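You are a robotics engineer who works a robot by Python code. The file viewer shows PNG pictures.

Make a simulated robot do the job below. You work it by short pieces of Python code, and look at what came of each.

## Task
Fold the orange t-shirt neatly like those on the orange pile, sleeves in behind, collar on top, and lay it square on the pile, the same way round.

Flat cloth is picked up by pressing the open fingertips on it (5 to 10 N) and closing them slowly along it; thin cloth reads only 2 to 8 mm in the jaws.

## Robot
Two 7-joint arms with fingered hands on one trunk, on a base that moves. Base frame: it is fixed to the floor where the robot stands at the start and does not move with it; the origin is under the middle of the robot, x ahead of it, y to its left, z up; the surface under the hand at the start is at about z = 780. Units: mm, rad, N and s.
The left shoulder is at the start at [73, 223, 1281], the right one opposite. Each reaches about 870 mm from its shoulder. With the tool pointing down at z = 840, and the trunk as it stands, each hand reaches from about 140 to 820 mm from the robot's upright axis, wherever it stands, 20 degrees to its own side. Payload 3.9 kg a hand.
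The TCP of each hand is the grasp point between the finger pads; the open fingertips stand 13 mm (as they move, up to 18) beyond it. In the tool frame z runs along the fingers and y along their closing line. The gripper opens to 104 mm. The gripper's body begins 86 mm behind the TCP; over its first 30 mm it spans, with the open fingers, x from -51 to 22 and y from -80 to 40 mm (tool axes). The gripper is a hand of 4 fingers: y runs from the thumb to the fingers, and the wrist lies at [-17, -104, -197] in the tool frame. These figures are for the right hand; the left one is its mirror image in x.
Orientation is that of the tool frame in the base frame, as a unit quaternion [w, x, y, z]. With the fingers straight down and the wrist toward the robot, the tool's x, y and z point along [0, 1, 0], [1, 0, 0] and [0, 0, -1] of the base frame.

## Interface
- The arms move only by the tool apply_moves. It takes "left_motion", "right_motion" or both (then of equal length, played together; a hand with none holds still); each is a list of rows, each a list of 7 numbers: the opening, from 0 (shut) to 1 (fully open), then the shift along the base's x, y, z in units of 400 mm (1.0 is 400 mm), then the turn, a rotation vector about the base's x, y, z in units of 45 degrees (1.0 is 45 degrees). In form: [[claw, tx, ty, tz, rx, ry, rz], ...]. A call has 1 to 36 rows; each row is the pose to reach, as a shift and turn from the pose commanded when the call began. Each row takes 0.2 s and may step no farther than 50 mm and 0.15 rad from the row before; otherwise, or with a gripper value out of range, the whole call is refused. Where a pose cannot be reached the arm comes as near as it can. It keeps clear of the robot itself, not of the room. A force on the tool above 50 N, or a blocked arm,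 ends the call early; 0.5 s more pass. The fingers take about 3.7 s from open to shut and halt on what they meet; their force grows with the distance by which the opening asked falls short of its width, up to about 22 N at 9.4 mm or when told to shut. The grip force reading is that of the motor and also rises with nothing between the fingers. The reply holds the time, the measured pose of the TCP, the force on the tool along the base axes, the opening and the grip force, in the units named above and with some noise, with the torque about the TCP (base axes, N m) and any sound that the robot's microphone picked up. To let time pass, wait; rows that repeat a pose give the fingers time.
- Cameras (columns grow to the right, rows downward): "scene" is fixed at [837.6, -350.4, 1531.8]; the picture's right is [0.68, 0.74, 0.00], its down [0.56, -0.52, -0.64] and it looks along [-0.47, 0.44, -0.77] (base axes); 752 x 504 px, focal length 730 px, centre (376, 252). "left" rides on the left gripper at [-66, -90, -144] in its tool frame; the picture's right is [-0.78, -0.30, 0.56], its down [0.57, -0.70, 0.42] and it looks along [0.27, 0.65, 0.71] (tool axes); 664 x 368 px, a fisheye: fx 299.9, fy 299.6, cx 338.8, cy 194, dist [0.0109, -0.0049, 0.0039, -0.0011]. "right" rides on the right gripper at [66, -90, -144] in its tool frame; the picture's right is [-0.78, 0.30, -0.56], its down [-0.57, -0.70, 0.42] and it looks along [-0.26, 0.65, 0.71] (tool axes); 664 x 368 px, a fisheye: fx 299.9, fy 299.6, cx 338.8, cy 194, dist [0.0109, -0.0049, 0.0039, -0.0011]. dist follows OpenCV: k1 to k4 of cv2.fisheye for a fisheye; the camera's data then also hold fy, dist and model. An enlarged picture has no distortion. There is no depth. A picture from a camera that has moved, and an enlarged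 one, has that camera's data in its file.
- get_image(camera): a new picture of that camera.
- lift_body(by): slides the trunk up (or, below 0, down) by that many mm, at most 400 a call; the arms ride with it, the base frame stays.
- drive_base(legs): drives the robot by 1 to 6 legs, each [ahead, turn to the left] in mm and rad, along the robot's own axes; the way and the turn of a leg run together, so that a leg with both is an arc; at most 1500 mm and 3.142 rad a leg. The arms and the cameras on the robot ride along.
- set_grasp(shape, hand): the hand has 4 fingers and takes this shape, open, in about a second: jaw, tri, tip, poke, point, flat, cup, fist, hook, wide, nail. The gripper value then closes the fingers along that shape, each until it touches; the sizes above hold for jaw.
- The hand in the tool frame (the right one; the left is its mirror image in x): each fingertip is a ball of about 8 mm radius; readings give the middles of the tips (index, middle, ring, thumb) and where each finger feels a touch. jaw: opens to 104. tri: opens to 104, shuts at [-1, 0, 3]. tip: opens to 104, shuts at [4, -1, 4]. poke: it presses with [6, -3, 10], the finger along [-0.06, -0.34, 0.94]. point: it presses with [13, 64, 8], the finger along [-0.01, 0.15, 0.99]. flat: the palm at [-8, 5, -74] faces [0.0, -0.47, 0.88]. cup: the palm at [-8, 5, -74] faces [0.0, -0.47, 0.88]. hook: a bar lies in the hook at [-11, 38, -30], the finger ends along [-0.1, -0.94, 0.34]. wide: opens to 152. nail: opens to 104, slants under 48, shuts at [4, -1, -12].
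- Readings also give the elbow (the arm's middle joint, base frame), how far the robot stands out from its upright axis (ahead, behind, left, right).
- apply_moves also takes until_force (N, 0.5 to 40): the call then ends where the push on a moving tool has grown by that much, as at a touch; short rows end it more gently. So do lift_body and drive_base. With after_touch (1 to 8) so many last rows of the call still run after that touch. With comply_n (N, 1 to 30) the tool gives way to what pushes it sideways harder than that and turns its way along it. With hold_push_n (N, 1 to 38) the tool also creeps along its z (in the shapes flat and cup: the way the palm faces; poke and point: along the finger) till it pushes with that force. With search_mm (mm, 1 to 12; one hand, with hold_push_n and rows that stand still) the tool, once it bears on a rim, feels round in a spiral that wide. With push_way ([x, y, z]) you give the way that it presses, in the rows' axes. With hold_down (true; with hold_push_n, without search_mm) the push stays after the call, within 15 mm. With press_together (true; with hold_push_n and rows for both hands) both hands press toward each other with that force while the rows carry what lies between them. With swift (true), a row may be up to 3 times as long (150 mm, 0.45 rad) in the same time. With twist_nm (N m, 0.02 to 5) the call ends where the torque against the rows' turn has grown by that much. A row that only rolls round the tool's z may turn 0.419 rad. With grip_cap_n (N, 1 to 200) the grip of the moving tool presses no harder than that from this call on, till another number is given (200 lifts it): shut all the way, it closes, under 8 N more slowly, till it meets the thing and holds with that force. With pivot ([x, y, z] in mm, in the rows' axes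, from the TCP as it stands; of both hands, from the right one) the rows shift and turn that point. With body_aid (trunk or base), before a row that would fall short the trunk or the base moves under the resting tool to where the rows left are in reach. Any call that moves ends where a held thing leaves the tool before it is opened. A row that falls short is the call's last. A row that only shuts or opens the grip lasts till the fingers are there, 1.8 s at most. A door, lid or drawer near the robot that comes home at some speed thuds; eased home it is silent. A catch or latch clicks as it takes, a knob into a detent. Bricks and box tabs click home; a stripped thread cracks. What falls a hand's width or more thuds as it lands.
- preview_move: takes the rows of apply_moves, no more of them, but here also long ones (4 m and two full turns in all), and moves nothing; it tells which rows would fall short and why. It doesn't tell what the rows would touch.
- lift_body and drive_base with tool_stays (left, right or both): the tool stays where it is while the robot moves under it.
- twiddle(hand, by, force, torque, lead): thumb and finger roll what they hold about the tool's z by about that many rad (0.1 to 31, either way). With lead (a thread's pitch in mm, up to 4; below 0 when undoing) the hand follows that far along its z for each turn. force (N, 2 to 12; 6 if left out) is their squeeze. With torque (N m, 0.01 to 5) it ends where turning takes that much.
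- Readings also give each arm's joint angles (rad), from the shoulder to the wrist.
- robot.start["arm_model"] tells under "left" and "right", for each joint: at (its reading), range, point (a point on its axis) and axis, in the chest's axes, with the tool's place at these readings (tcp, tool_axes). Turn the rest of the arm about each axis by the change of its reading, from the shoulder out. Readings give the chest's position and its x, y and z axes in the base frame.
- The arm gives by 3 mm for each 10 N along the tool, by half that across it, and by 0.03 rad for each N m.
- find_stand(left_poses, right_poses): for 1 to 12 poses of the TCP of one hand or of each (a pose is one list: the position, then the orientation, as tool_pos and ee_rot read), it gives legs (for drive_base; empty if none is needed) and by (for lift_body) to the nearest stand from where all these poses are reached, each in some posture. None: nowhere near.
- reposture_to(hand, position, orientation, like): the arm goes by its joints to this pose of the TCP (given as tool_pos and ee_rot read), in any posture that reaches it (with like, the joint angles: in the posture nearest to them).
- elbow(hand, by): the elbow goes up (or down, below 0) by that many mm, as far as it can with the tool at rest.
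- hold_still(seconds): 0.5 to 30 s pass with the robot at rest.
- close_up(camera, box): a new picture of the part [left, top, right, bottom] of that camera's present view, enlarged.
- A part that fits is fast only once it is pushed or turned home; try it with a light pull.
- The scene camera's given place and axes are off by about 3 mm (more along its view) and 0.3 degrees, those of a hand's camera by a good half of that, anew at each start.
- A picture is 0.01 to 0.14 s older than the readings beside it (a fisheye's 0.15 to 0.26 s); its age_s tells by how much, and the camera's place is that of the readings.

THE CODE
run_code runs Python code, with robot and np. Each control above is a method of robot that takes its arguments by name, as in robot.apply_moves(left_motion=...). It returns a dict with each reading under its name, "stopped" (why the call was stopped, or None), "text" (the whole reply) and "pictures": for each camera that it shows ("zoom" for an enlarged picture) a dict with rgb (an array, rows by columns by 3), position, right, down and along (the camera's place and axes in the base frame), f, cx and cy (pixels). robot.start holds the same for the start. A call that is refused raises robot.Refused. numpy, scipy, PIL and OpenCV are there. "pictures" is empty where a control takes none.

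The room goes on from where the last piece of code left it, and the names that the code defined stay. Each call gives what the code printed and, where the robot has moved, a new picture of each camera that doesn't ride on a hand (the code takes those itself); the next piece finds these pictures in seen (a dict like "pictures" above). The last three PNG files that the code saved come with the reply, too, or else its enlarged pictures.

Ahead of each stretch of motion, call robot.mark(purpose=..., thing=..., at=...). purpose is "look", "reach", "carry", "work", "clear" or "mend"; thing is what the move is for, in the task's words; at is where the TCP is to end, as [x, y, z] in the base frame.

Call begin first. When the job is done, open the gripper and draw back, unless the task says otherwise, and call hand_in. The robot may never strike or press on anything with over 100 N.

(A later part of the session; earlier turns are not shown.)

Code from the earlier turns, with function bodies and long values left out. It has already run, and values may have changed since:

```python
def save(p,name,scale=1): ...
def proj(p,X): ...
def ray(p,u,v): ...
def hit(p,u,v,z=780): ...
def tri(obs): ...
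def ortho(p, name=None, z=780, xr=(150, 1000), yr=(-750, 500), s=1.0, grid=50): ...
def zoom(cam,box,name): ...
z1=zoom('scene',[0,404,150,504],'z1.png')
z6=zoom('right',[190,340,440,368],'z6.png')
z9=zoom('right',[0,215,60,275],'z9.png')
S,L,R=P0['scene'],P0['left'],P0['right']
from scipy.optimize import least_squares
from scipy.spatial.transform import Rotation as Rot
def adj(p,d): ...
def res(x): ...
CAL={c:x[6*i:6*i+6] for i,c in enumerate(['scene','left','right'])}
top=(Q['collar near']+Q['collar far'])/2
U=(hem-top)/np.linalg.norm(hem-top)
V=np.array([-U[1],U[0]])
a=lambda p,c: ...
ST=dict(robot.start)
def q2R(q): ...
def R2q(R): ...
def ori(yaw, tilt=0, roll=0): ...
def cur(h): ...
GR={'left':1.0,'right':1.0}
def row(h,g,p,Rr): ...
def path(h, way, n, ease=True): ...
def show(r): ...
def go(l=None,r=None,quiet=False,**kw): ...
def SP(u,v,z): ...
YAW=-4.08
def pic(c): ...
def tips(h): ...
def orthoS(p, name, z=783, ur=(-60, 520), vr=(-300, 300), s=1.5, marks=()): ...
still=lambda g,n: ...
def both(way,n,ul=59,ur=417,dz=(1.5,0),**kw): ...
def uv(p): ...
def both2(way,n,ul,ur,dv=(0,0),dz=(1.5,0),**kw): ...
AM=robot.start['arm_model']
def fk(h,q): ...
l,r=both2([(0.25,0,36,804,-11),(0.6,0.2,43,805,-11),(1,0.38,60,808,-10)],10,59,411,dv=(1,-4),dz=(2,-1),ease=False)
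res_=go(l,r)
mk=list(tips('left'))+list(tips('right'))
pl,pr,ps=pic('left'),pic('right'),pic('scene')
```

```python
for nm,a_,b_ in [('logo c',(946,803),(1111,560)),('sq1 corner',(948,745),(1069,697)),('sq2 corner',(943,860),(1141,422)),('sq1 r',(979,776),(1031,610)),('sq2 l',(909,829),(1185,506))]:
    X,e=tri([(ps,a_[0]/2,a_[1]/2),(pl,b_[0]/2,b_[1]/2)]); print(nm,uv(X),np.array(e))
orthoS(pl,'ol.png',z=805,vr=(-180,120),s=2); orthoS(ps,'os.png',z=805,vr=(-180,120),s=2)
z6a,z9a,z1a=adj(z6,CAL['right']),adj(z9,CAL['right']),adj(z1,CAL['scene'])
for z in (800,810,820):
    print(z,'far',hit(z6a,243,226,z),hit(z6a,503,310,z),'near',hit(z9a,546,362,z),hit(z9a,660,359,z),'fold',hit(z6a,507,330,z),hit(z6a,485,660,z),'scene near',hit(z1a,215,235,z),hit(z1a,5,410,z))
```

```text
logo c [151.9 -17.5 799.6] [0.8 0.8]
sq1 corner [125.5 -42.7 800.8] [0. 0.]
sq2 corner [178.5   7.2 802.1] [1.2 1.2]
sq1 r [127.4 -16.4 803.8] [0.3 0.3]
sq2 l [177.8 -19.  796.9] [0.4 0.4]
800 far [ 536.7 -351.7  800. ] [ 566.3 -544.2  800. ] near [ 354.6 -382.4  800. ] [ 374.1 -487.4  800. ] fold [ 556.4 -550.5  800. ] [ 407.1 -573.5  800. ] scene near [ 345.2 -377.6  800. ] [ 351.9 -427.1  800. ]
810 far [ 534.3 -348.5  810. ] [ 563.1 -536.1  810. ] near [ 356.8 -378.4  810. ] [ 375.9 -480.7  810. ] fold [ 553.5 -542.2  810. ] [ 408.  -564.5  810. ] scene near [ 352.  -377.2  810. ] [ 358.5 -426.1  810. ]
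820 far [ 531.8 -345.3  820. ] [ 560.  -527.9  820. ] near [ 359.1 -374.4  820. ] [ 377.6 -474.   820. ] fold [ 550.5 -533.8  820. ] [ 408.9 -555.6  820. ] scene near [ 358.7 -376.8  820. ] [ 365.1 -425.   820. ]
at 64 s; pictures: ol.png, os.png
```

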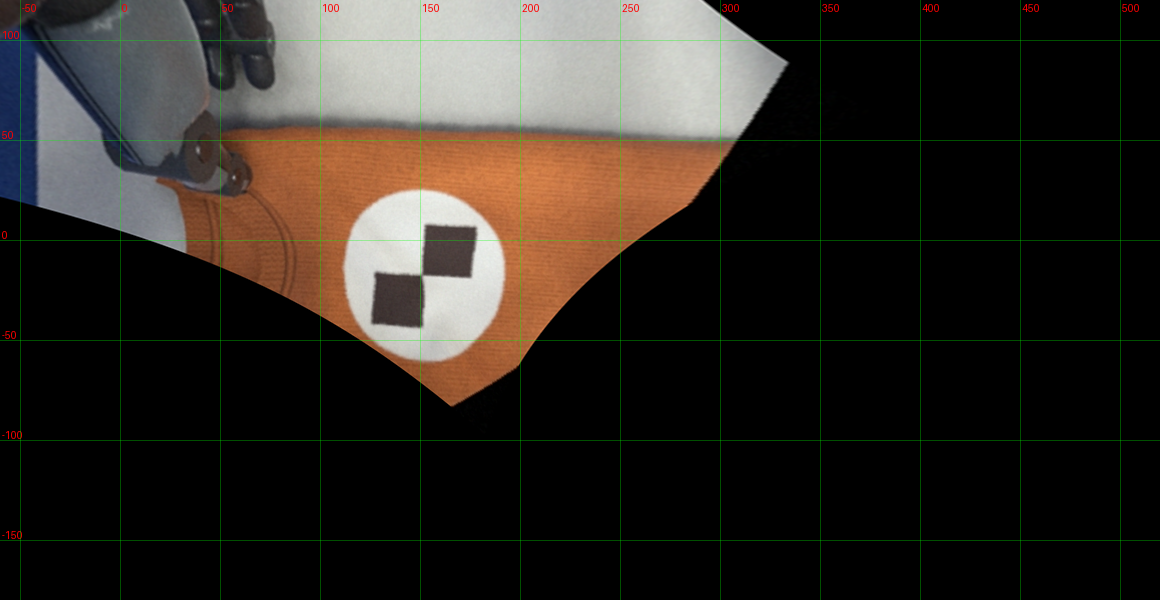

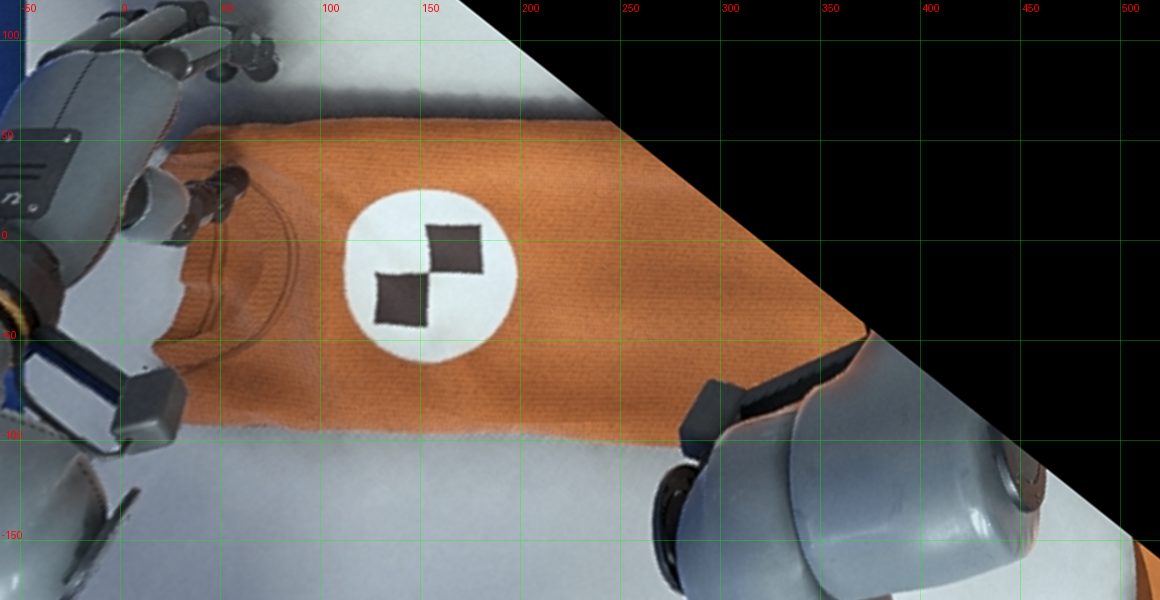

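```python
PY=8.8; Up=np.array([np.sin(np.radians(PY)),-np.cos(np.radians(PY))]); Vp=np.array([-Up[1],Up[0]])
Ptop=398.3*Up+385.7*Vp
def PP(u,v,z): return np.r_[Ptop+u*Up+v*Vp,z]
pose=lambda p,Rr:[*map(float,p),*R2q(Rr)]
Lp=[pose(SP(85,-18,798),ori(YAW)),pose(SP(233,28,798),ori(YAW-90)),pose(SP(233,28,1020),ori(YAW-90)),pose(PP(10,54,1045),ori(PY-90)),pose(PP(205,54,845),ori(PY-90))]
Rp=[pose(SP(380,-25,798),ori(YAW)),pose(SP(233,-75,798),ori(YAW+90)),pose(SP(233,-75,1020),ori(YAW+90)),pose(PP(10,-54,1045),ori(PY+90)),pose(PP(205,-54,845),ori(PY+90))]
print(np.array(Lp)[:,:3],np.array(Rp)[:,:3])
r_=robot.find_stand(left_poses=Lp,right_poses=Rp); print(r_['text'])
# own IK in the chest frame
def fkc(h,q):
    m=AM[h]; Rr=Rot.identity(); t=np.zeros(3); P=[]
    for i in range(7):
        p=np.array(m['point'][i]); P.append(Rr.apply(p)+t)
        Ri=Rot.from_rotvec(np.array(m['axis'][i])*(q[i]-m['at'][i]))
        t=t+Rr.apply(p-Ri.apply(p)); Rr=Rr*Ri
    P.append(Rr.apply(m['tcp'])+t)
    return np.array(P), Rr*Rot.from_matrix(np.array(m['tool_axes']).T)
def ik(h,p,Rr,stand,q0):
    x,y,th,dz=stand; B=Rot.from_euler('z',th); pc=B.inv().apply(np.asarray(p)-[x,y,1281+dz]); Rc=B.inv()*Rr
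    rg=np.array(AM[h]['range']); q0=np.clip(q0,rg[:,0]+.02,rg[:,1]-.02)
    def f(q):
        P,Rq=fkc(h,q); return np.r_[P[-1]-pc,200*(Rq*Rc.inv()).as_rotvec(),1.0*(q-q0)]
    s=least_squares(f,q0,bounds=(rg[:,0]+.01,rg[:,1]-.01),max_nfev=40)
    P,_=fkc(h,s.x); return s.x,np.linalg.norm(s.fun[:6]),B.apply(P[3])+[x,y,1281+dz]
np.set_printoptions(precision=2,suppress=True,linewidth=160)
for stand in [(50,-250,0,-40),(50,-200,-0.15,-60)]:
    print(stand)
    for h,PS in (('left',Lp),('right',Rp)):
        q=np.array(ST[h+'_joint angles'])
        for p in PS:
            q,e,el=ik(h,p[:3],q2R(p[3:]),stand,q); print(h,q,round(e,1),el.round())
```

```text
[[ 620.4   70.4  798. ]
 [ 655.7  -80.5  798. ]
 [ 655.7  -80.5 1020. ]
 [ 497.  -336.2 1045. ]
 [ 526.8 -528.9  845. ]] [[ 592.4 -223.4  798. ]
 [ 553.   -73.2  798. ]
 [ 553.   -73.2 1020. ]
 [ 390.3 -352.7 1045. ]
 [ 420.1 -545.5  845. ]]
legs: [[0.0, -1.107], [335.4, 0.0], [0.0, 1.368]]
by: -300.0
(50, -250, 0, -40)
left [ 0.07  0.6  -0.27  1.7   0.41 -0.97  0.3 ] 0.0 [ 169.  128. 1000.]
left [ 0.7   0.5  -0.52  1.07  1.38 -1.38 -1.37] 0.0 [ 338.   72. 1065.]
left [ 0.83  0.7  -0.37  1.47  1.54 -1.67 -0.98] 0.0 [ 353.  116. 1122.]
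left [ 0.74  0.35 -0.67  2.08  1.02 -1.57 -0.07] 0.0 [ 345.   26. 1055.]
left [ 0.9  -0.14 -1.07  1.11  0.85 -0.95 -0.21] 0.0 [ 341. -126. 1067.]
right [ 0.25 -0.03 -0.73  1.46 -0.37 -1.25  0.94] 0.0 [ 211. -439.  966.]
right [ 0.59 -0.12 -0.71  1.2   0.7  -1.15 -0.69] 0.0 [ 292. -402. 1013.]
right [ 0.8  -0.12 -0.55  1.57  0.75 -1.61 -0.41] 0.0 [ 336. -392. 1053.]
right [ 0.25  0.46 -0.13  2.5   1.45 -2.   -0.49] 10.2 [ 224. -593.  996.]
right [-0.16  0.61  0.08  2.06  1.31 -1.78 -1.38] 0.0 [ 102. -642. 1005.]
(50, -200, -0.15, -60)
left [-0.1   0.6  -0.17  1.88  0.33 -1.05  0.42] 0.0 [176. 168. 978.]
left [ 0.52  0.62 -0.42  1.36  1.35 -1.37 -1.18] 0.0 [ 344.  125. 1030.]
left [ 0.7   0.8  -0.25  1.66  1.54 -1.67 -0.83] 0.0 [ 377.  155. 1093.]
left [ 0.75  0.39 -0.64  2.12  0.98 -1.59  0.06] 0.0 [ 389.   39. 1043.]
left [ 0.91 -0.1  -0.99  1.12  0.78 -0.98 -0.11] 0.0 [ 365. -112. 1050.]
right [ 0.3  -0.03 -0.78  1.49 -0.28 -1.26  0.84] 0.0 [ 194. -412.  951.]
right [ 0.62 -0.16 -0.73  1.22  0.75 -1.23 -0.76] 0.0 [ 271. -375.  998.]
right [ 0.85 -0.17 -0.54  1.54  0.81 -1.67 -0.47] 0.0 [ 319. -366. 1046.]
right [ 0.37  0.51 -0.12  2.44  1.58 -2.   -0.54] 0.0 [ 202. -579.  997.]
right [ 0.06  0.7  -0.03  1.92  1.41 -1.82 -1.42] 0.0 [ 103. -620. 1001.]
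at 64 s; pictures: scene
```

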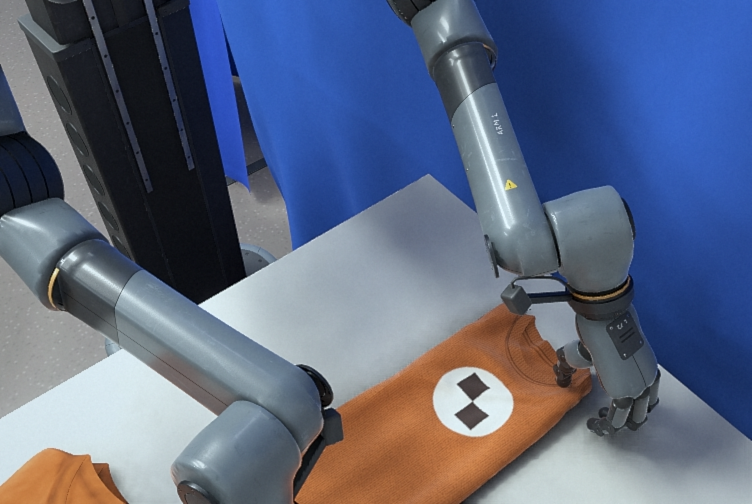

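```python
def plan_poses():
    L_=[(SP(85,-18,850),ori(YAW)),(SP(85,-18,798),ori(YAW)),(SP(120,0,860),ori(YAW-30)),(SP(200,28,860),ori(YAW-75)),(SP(233,28,830),ori(YAW-90)),(SP(233,28,797),ori(YAW-90)),(SP(233,28,900),ori(YAW-90)),(SP(233,28,1010),ori(YAW-90)),
        (np.r_[570,-210,1035],ori(2-90)),(PP(0,54,1035),ori(PY-90)),(PP(100,54,940),ori(PY-90)),(PP(195,54,845),ori(PY-90,-8)),(PP(225,54,850),ori(PY-90,-8)),(PP(225,70,920),ori(PY-90))]
    R_=[(SP(380,-25,850),ori(YAW)),(SP(380,-25,798),ori(YAW)),(SP(350,-40,860),ori(YAW+30)),(SP(270,-75,860),ori(YAW+75)),(SP(233,-75,830),ori(YAW+90)),(SP(233,-75,797),ori(YAW+90)),(SP(233,-75,900),ori(YAW+90)),(SP(233,-75,1010),ori(YAW+90)),
        (np.r_[464,-213,1035],ori(2+90)),(PP(0,-54,1035),ori(PY+90)),(PP(100,-54,940),ori(PY+90)),(PP(195,-54,845),ori(PY+90,8)),(PP(225,-54,850),ori(PY+90,8)),(PP(225,-70,920),ori(PY+90))]
    return L_,R_
def emul(stand,L_,R_):
    x,y,th,dz=stand; B=Rot.from_euler('z',-th); bx=np.array(ST['robot x, y, heading'][:2]+[0])
    m=lambda h,PS:[row(h,.5,B.apply(p-[x,y,dz])+bx,B*Rr) for p,Rr in PS]
    t=robot.preview_move(left_motion=m('left',L_),right_motion=m('right',R_))['text']
    return '\n'.join(s for s in t.split('\n') if 'fingertips' not in s)
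L_,R_=plan_poses()
for stand in [(50,-200,-0.15,-60),(50,-200,-0.15,0),(50,-150,-0.2,-50),(60,-250,0,0)]:
    try: print(stand,emul(stand,L_,R_))
    except robot.Refused as e: print('refused',e)
```

```text
(50, -200, -0.15, -60) every row is in reach
(50, -200, -0.15, 0) left hand would fall short: row 13 (row 13: the arm would meet the robot's body; short by 9.0 mm and 0.0 rad; the last pose is in reach with the trunk moved by -150.0 mm; with body_aid the robot looks for a place from which the rows are in reach)
(50, -150, -0.2, -50) left hand would fall short: row 13 (row 13: the arm would meet the robot's body; short by 23.0 mm and 0.0 rad; the last pose is in reach with the trunk moved by -150.0 mm; with body_aid the robot looks for a place from which the rows are in reach)
(60, -250, 0, 0) left hand would fall short: row 13 (row 13: the arm would meet the robot's body; short by 6.0 mm and 0.0 rad; the last pose is in reach with the trunk moved by -150.0 mm; with body_aid the robot looks for a place from which the rows are in reach)
at 64 s; pictures: scene
```

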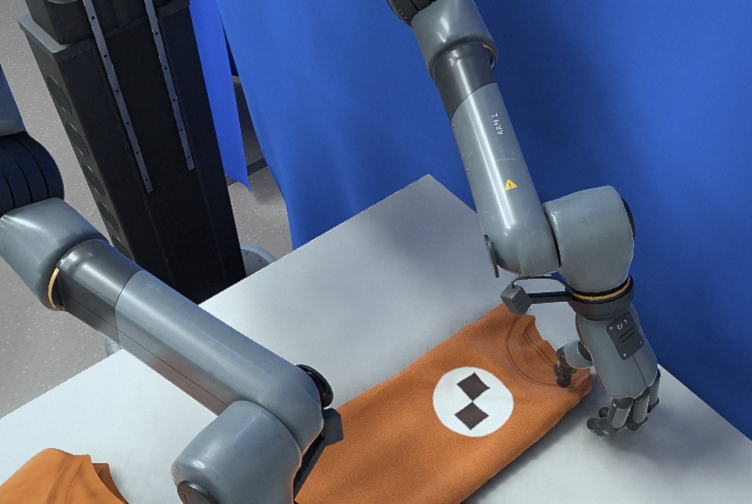

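```python
for stand in [(50,-225,-0.15,-60),(35,-210,-0.12,-60),(35,-240,-0.18,-60),(60,-240,-0.12,-60)]:
    print(stand,emul(stand,L_,R_))
def track(h,q,p1,R1,n=8,stand=(-1.5,0.1,0,0)):
    P,Rq=fkc(h,q); B=Rot.from_euler('z',stand[2]); p0=B.apply(P[-1])+[stand[0],stand[1],1281+stand[3]]; Rq=B*Rq; out=[]
    for i in range(1,n+1):
        t=i/n; q,e,el=ik(h,p0+(np.asarray(p1)-p0)*t,Rot.from_rotvec((R1*Rq.inv()).as_rotvec()*t)*Rq,stand,q); out.append(el[1])
    return q,np.array(out).round()
print('check 1 (seen 298+)',track('left',np.array([0.492,0.291,-0.737,1.236,0.122,-0.935,0.778]),[595,96,883],ori(YAW,-8))[1])
print('check 2 (seen 259)',track('left',np.array([0.798,0.19,-0.712,0.86,0.466,-1.072,0.567]),[663,91,801],ori(YAW,-4))[1])
print('check 3 (seen 263)',track('left',np.array([0.347,0.042,-0.37,1.555,-0.024,-1.386,0.41]),[566,100,921],ori(YAW,-10))[1])
for tg in ([690,60,885],[680,30,885],[700,80,880]):
    print(tg,track('left',np.array(ST['left_joint angles']),tg,ori(YAW,-3))[1])
print([hit(adj(R,CAL['right']),u_,v_,z) for u_,v_ in [(465,365),(510,365)] for z in (700,780)])
```

```text
(50, -225, -0.15, -60) every row is in reach
(35, -210, -0.12, -60) every row is in reach
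(35, -240, -0.18, -60) every row is in reach
(60, -240, -0.12, -60) every row is in reach
check 1 (seen 298+) [278. 282. 286. 290. 293. 296. 298. 300.]
check 2 (seen 259) [232. 237. 241. 245. 249. 252. 256. 259.]
check 3 (seen 263) [217. 217. 217. 217. 217. 217. 217. 217.]
[690, 60, 885] [220. 225. 229. 233. 235. 238. 240. 241.]
[680, 30, 885] [219. 222. 225. 226. 227. 228. 228. 227.]
[700, 80, 880] [220. 226. 230. 234. 238. 241. 244. 247.]
[array([ 658.1 , -934.74,  700.  ]), array([ 622.83, -818.97,  780.  ]), array([  722.4 , -1216.24,   700.  ]), array([  676.63, -1054.48,   780.  ])]
at 64 s; pictures: scene
```

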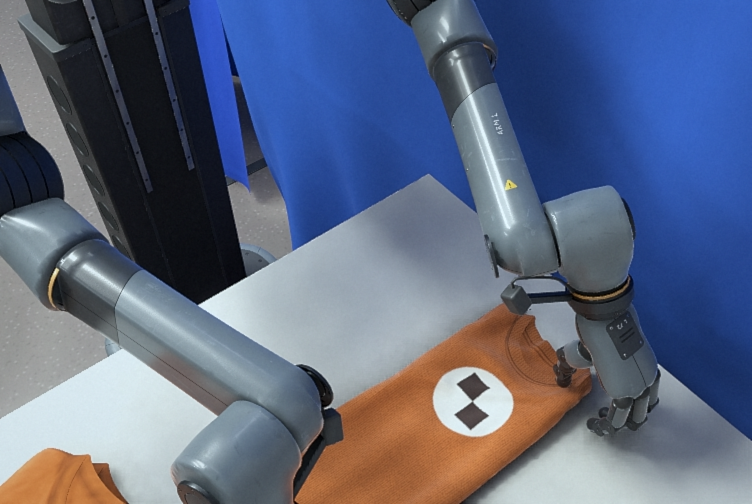

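```python
print(track('left',np.array(ST['left_joint angles']),[655,20,920],ori(YAW,0))[1])
robot.mark(purpose='clear',thing='orange t-shirt, hands up off the strip',at=[590,-190,920])
pL,pR=cur('left')[0],cur('right')[0]
l=path('left',[(0.3,.45,pL+[0,-2,32],ori(YAW,-9)),(1,.8,[655,20,920],ori(YAW,0))],8)
r=path('right',[(0.3,.45,pR+[0,2,32],ori(YAW,-9)),(1,.8,[590,-190,920],ori(YAW,0))],8)
res_=go(l,r); print(res_['stands out'])
pl,pr,ps=pic('left'),pic('right'),pic('scene'); PA=(pl,pr,ps)
orthoS(pr,'or.png',z=797,vr=(-180,120),s=2); orthoS(ps,'os.png',z=797,vr=(-180,120),s=2); save(pr,'r.png',2)
```

```text
[224. 230. 235. 238. 240. 241. 241. 240.]
t 66.2 stopped None
left [655.2, 19.0, 920.4] F [-0.1, 0.1, -0.2] w 85.4 gf 0.1 tips [[-11.0, 49.2, 3.7], [10.3, 49.0, 4.4], [34.7, 49.3, -0.4], [1.0, -52.3, 2.6]] q [0.637, 0.209, -0.705, 1.401, 0.127, -1.25, 0.798] elb [271.0, 243.0, 1064.0]
right [589.8, -190.4, 920.5] F [0.1, 0.1, 0.1] w 81.6 gf 0.0 tips [[10.7, 48.8, 4.5], [-11.1, 49.5, 4.6], [-33.8, 48.8, 1.0], [0.2, -49.6, 3.2]] q [0.213, 0.26, -0.33, 1.817, 0.012, -1.344, 0.522] elb [163.1, -283.8, 1011.1]
left joints allow a turn about the tool's z of [1.745, -1.396]
right joints allow a turn about the tool's z of [0.873, -3.84]
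stops so far 1
[730.0, 240.0, 320.0, 350.0]
at 66 s; pictures: scene, or.png, os.png, r.png
```

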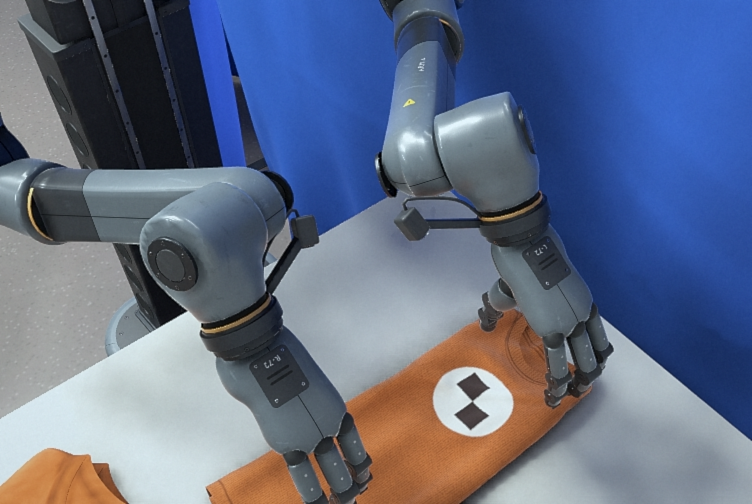

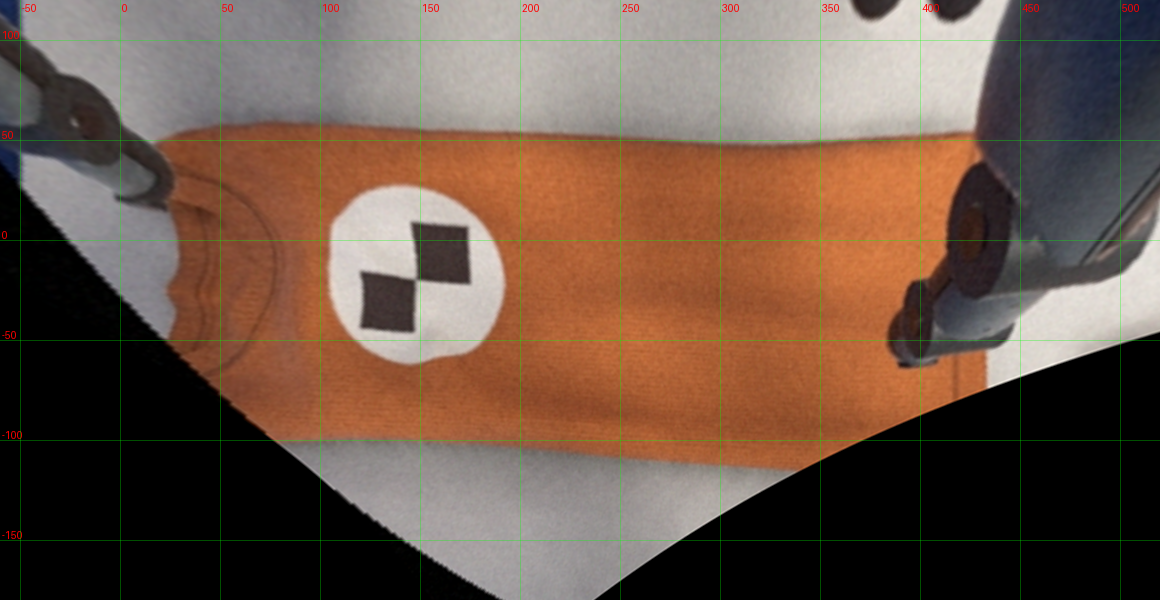

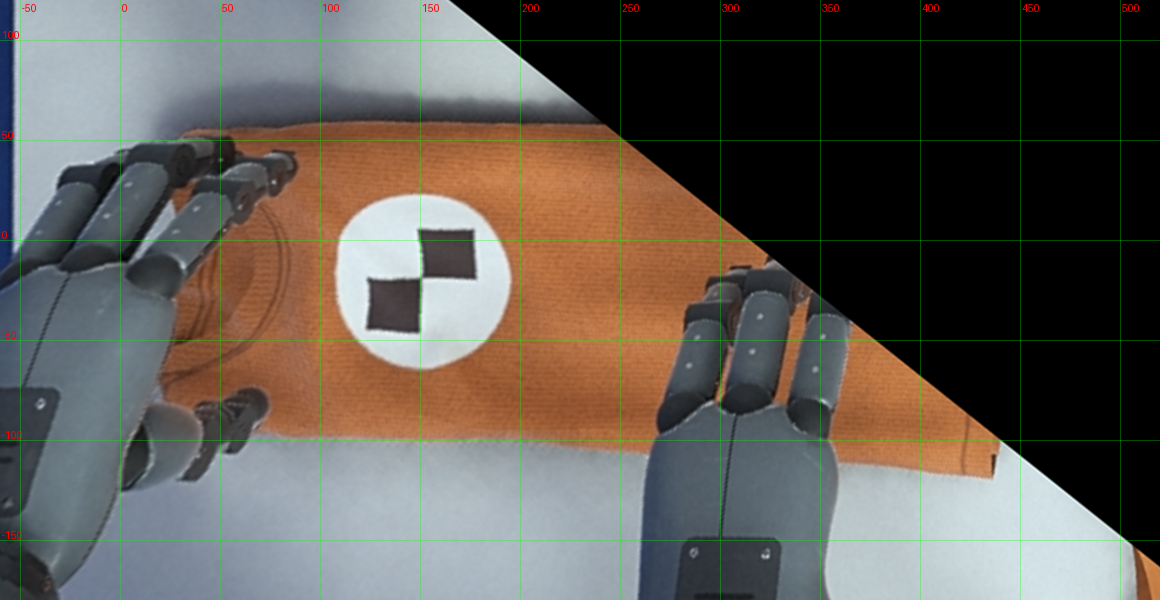

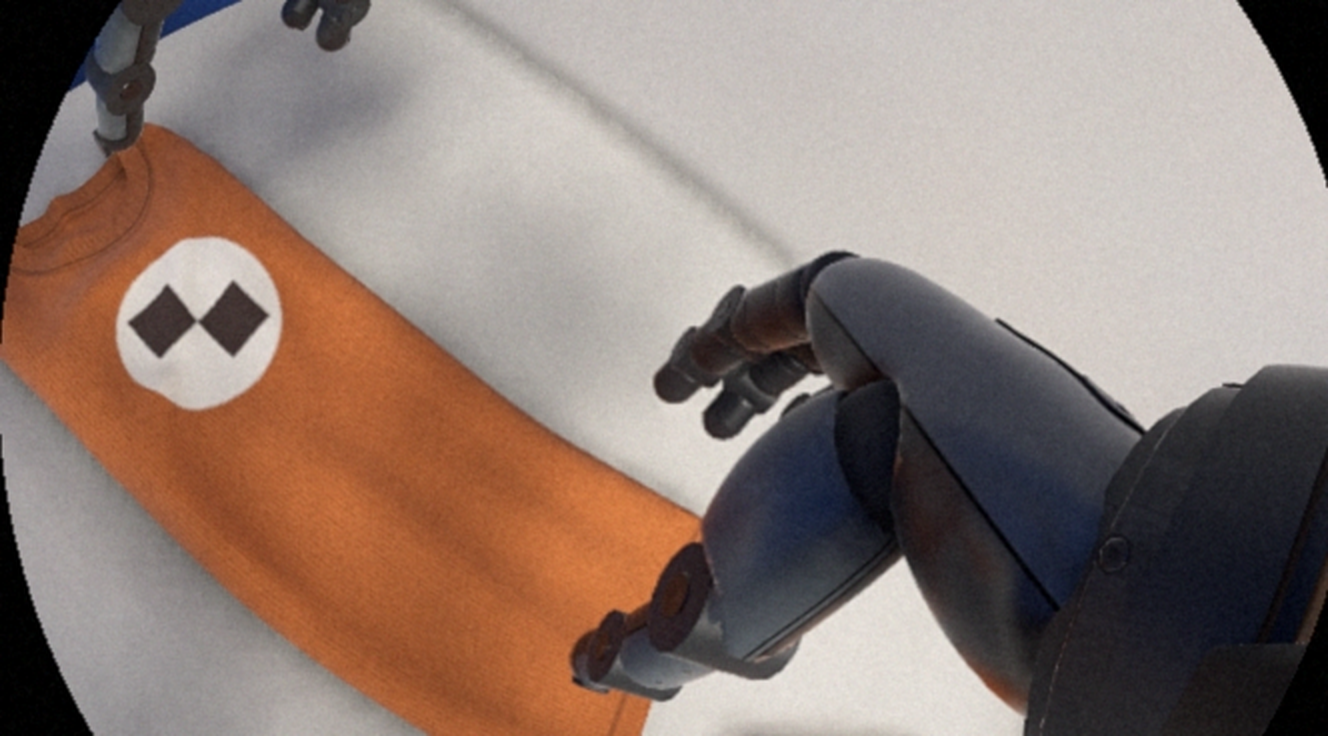

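```python
robot.mark(purpose='reach',thing='orange t-shirt, step over to a stand between it and the pile',at=[605,-500,920])
res_=robot.drive_base(legs=[[0,-1.35]]); ST.update(res_); show(res_); print(res_['robot x, y, heading'],res_['stands out'])
pl,pr=pic('left'),pic('right'); save(pl,'l.png',2); save(pr,'r.png',2); PB=(pl,pr)
```

```text
t 70.0 stopped None
left [166.0, -633.7, 920.5] F [0.1, -0.1, 0.0] w 85.6 gf 0.1 tips [[-11.0, 49.2, 3.7], [10.3, 49.0, 4.4], [34.7, 49.3, -0.4], [1.0, -52.3, 2.6]] q [0.637, 0.209, -0.703, 1.403, 0.127, -1.251, 0.798] elb [296.9, -209.0, 1063.9]
right [-53.1, -618.0, 919.7] F [0.1, 0.1, 0.0] w 81.6 gf 0.1 tips [[10.7, 48.8, 4.5], [-11.1, 49.5, 4.6], [-33.8, 48.8, 1.0], [0.2, -49.6, 3.2]] q [0.216, 0.26, -0.328, 1.813, 0.016, -1.344, 0.518] elb [-239.9, -223.1, 1010.9]
stops so far 1
[-2.7, -2.0, -1.339] [730.0, 240.0, 320.0, 350.0]
at 70 s; pictures: scene, l.png, r.png
```

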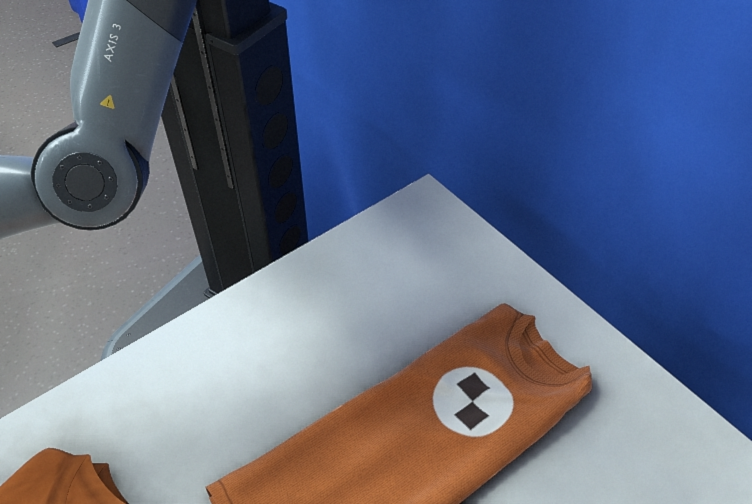

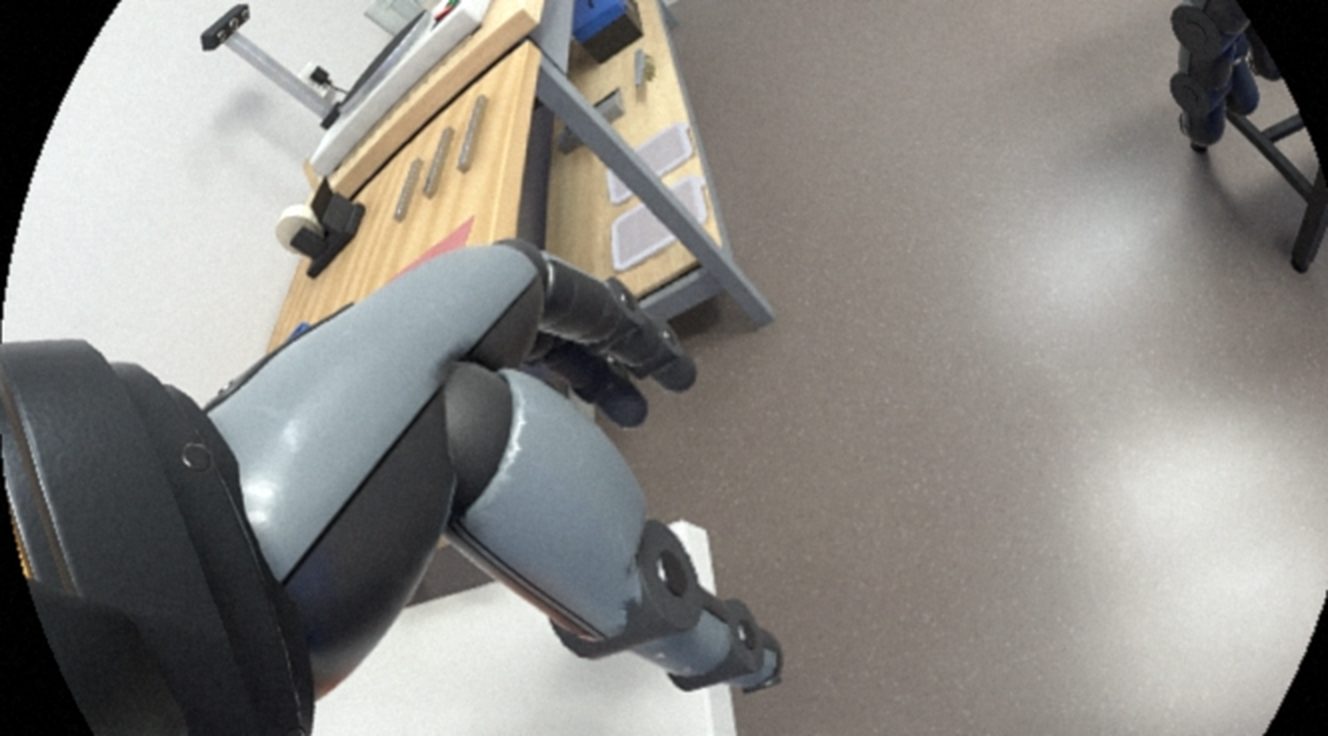

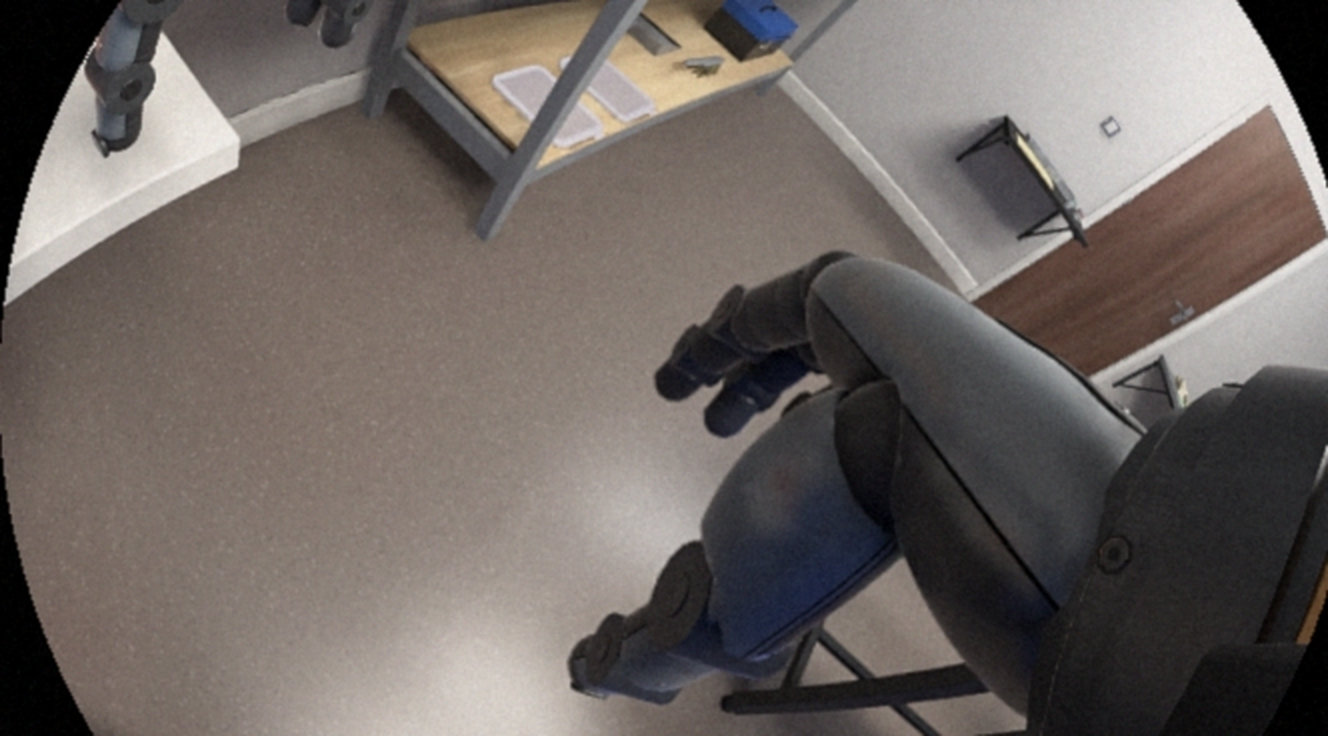

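```python
print('tripod feet',hit(pr,724/2,703/2,0),hit(pl,1300/2,267/2,0),hit(pl,1198/2,148/2,0))
print('bench leg',hit(pr,484/2,238/2,0),hit(pl,765/2,325/2,0),hit(pr,373/2,116/2,0))
print('table corner',tri([(pl,685/2,521/2),(pr,238/2,134/2)]))
print('low wooden top',[hit(pl,533/2,42/2,z) for z in (700,780)],[hit(pl,518/2,235/2,z) for z in (700,780)])
for uv_ in [(980,680),(820,630),(930,730)]: print([hit(pr,uv_[0]/2,uv_[1]/2,z).round() for z in (0,300,600)])
ps=pic('scene'); orthoS(ps,'os.png',z=797,vr=(-180,120),s=2)
zoom('scene',[470,290,620,420],'z.png');
```

```text
tripod feet [-719.56 -947.06    0.  ] [-729.95 -945.39    0.  ] [ -753.92 -1309.       0.  ]
bench leg [  347.6  -1468.72     0.  ] [  363.19 -1468.49     0.  ] [  816.43 -1512.94     0.  ]
table corner (array([ 230.77, -682.75,  804.04]), [1.2688758865496175, 1.2688758865498826])
low wooden top [array([  454.39, -2024.99,   700.  ]), array([  373.34, -1700.99,   780.  ])] [array([  464.4 , -1236.39,   700.  ]), array([  381.15, -1086.08,   780.  ])]
[array([-1691., -1499.,     0.]), array([-1215., -1223.,   300.]), array([-738., -947.,  600.])]
[array([ -906., -1257.,     0.]), array([ -651., -1049.,   300.]), array([-396., -841.,  600.])]
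[array([-1460., -1216.,     0.]), array([-1049., -1020.,   300.]), array([-637., -824.,  600.])]
{'position': array([ 837.6, -350.4, 1531.8]), 'right': array([0.68, 0.74, 0.  ]), 'down': array([ 0.56, -0.52, -0.64]), 'along': array([-0.47,  0.44, -0.77]), 'f': 2831.7, 'cx': -279.2, 'cy': -147.3, 'age_s': 0.13, 'rgb': (504, 752, 3)}
at 70 s; pictures: os.png, z.png
```

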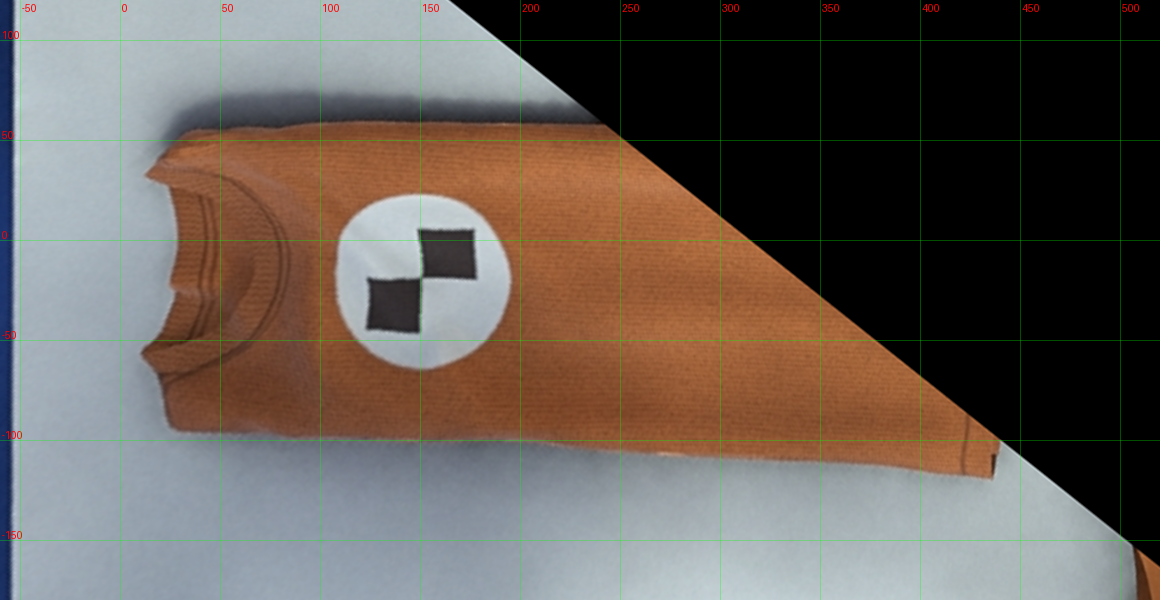

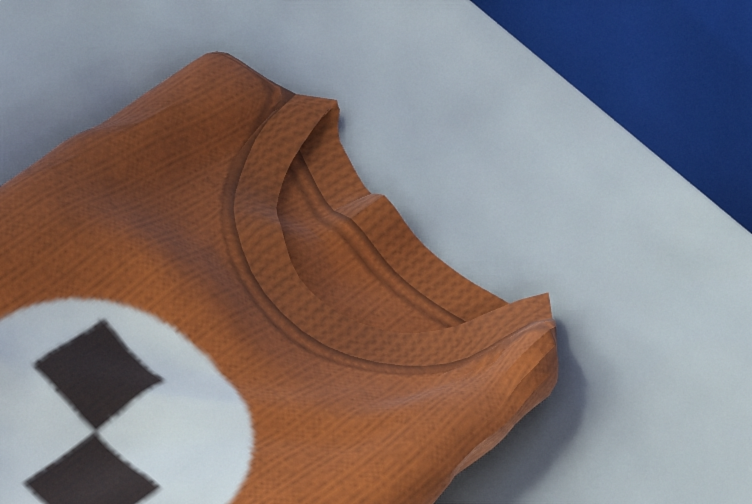

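```python
robot.mark(purpose='reach',thing='orange t-shirt, step over to a stand between it and the pile',at=[605,-500,860])
res_=robot.drive_base(legs=[[229,0],[0,1.19]]); ST.update(res_); print(res_['stopped'],res_['robot x, y, heading'],res_['stands out'])
pl,pr=pic('left'),pic('right'); PC=(pl,pr)
show(res_)
save(pl,'l.png',2); save(pr,'r.png',2)
```

```text
None [53.4, -226.8, -0.153] [730.0, 240.0, 320.0, 350.0]
t 74.8 stopped None
left [701.3, -309.7, 920.9] F [0.0, 0.2, 0.0] w 85.6 gf 0.1 tips [[-11.0, 49.2, 3.7], [10.3, 49.0, 4.4], [34.7, 49.3, -0.4], [1.0, -52.3, 2.6]] q [0.637, 0.209, -0.702, 1.403, 0.127, -1.253, 0.796] elb [357.0, -28.0, 1064.0]
right [604.7, -505.6, 919.2] F [0.1, 0.1, 0.1] w 81.8 gf 0.2 tips [[10.7, 48.8, 4.5], [-11.1, 49.5, 4.6], [-33.8, 48.8, 1.0], [0.2, -49.6, 3.2]] q [0.215, 0.258, -0.33, 1.812, 0.014, -1.344, 0.52] elb [169.1, -530.9, 1010.9]
stops so far 1
at 75 s; pictures: scene, l.png, r.png
```

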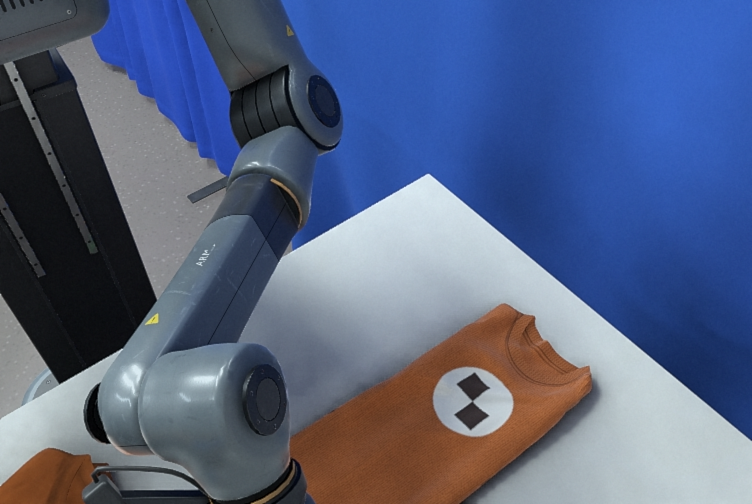

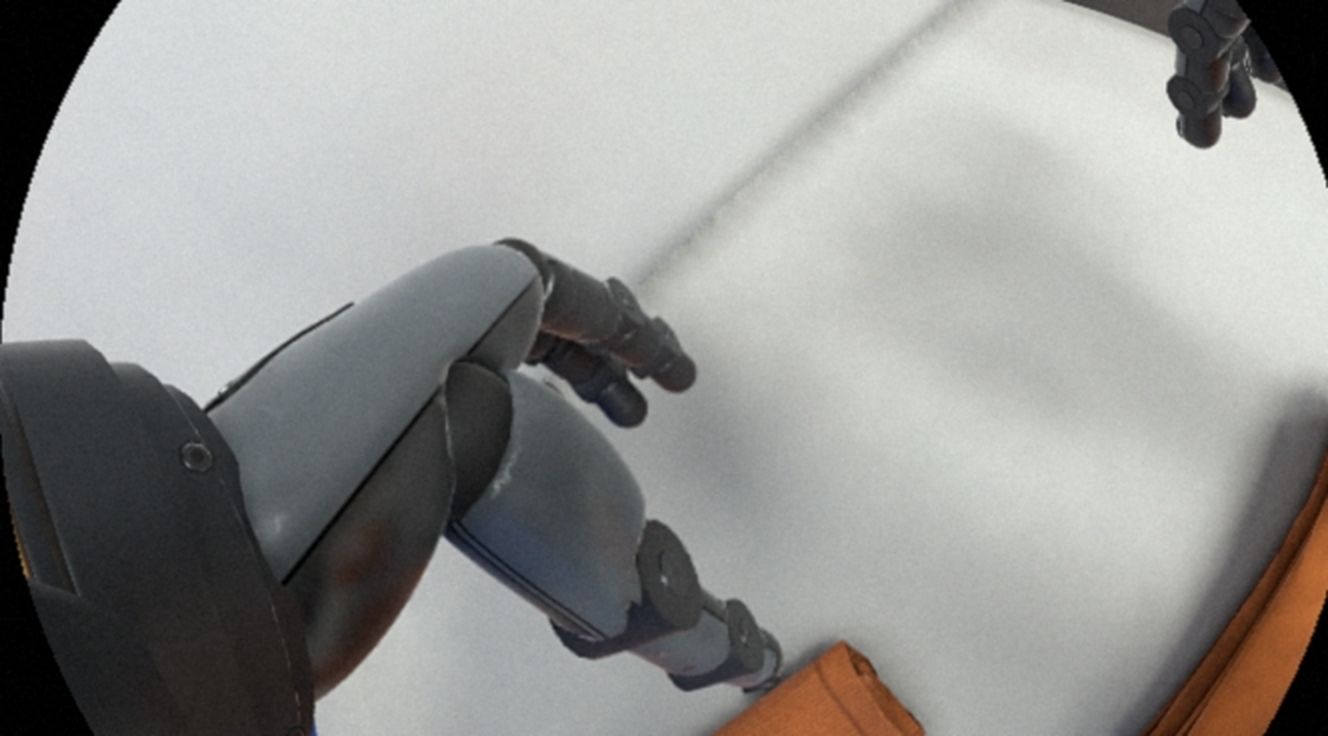

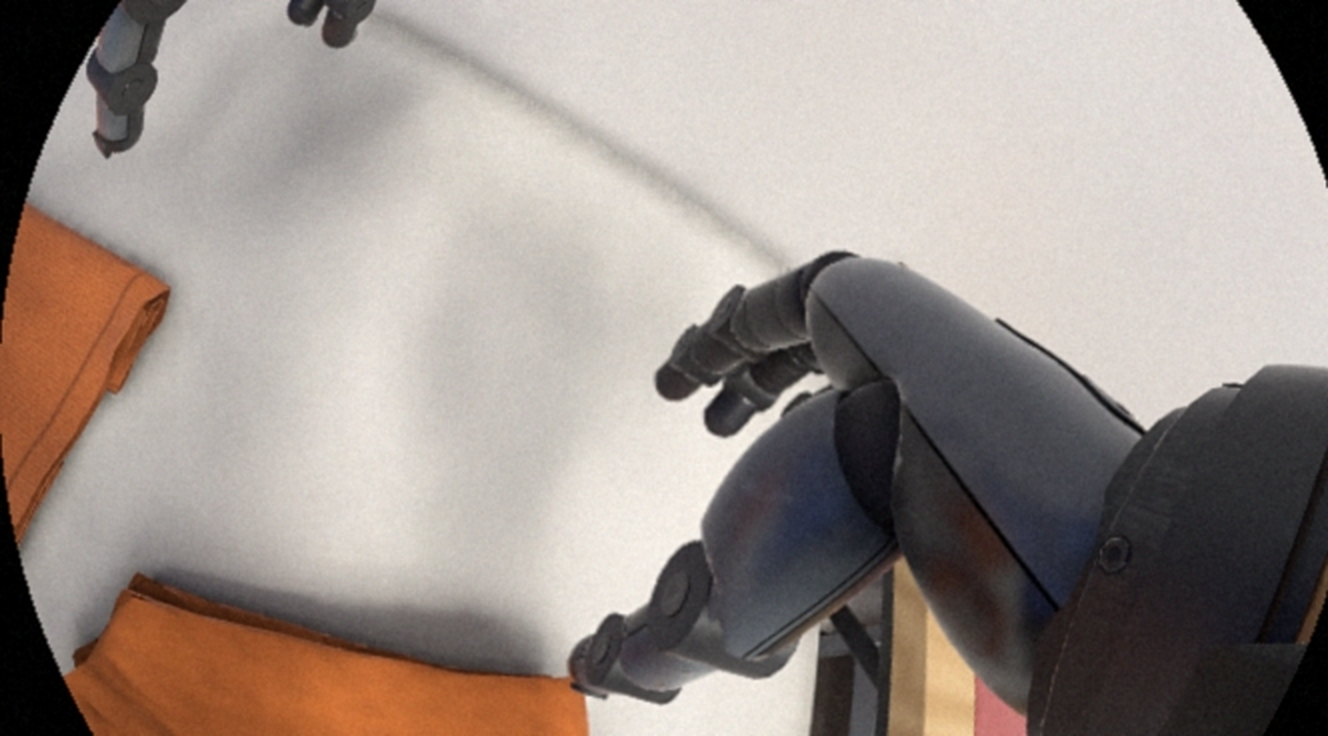

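```python
zp=adj(zoom('right',[40,290,300,368],'z.png'),CAL['right'])
def orthoP(p,name,z=815,ur=(-70,290),vr=(-150,150),s=2.5,marks=()):
    global top,U,V
    sv=(top,U,V); top,U,V=Ptop,Up,Vp
    try: I=orthoS(p,name,z=z,ur=ur,vr=vr,s=s,marks=marks)
    finally: top,U,V=sv
    return I
orthoP(zp,'op.png',z=812); orthoP(z6a,'op2.png',z=812)
def puv(p): return np.array([(p[:2]-Ptop)@Up,(p[:2]-Ptop)@Vp,p[2]])
```

```text
{'position': array([ 531.8, -421.7, 1063. ]), 'right': array([ 0.11, -0.83,  0.55]), 'down': array([-0.81, -0.4 , -0.43]), 'along': array([ 0.57, -0.4 , -0.71]), 'f': 330.3, 'cx': 708.3, 'cy': -44.6, 'age_s': 0.195, 'rgb': (664, 664, 3)}
at 75 s; pictures: z.png, op.png, op2.png
```

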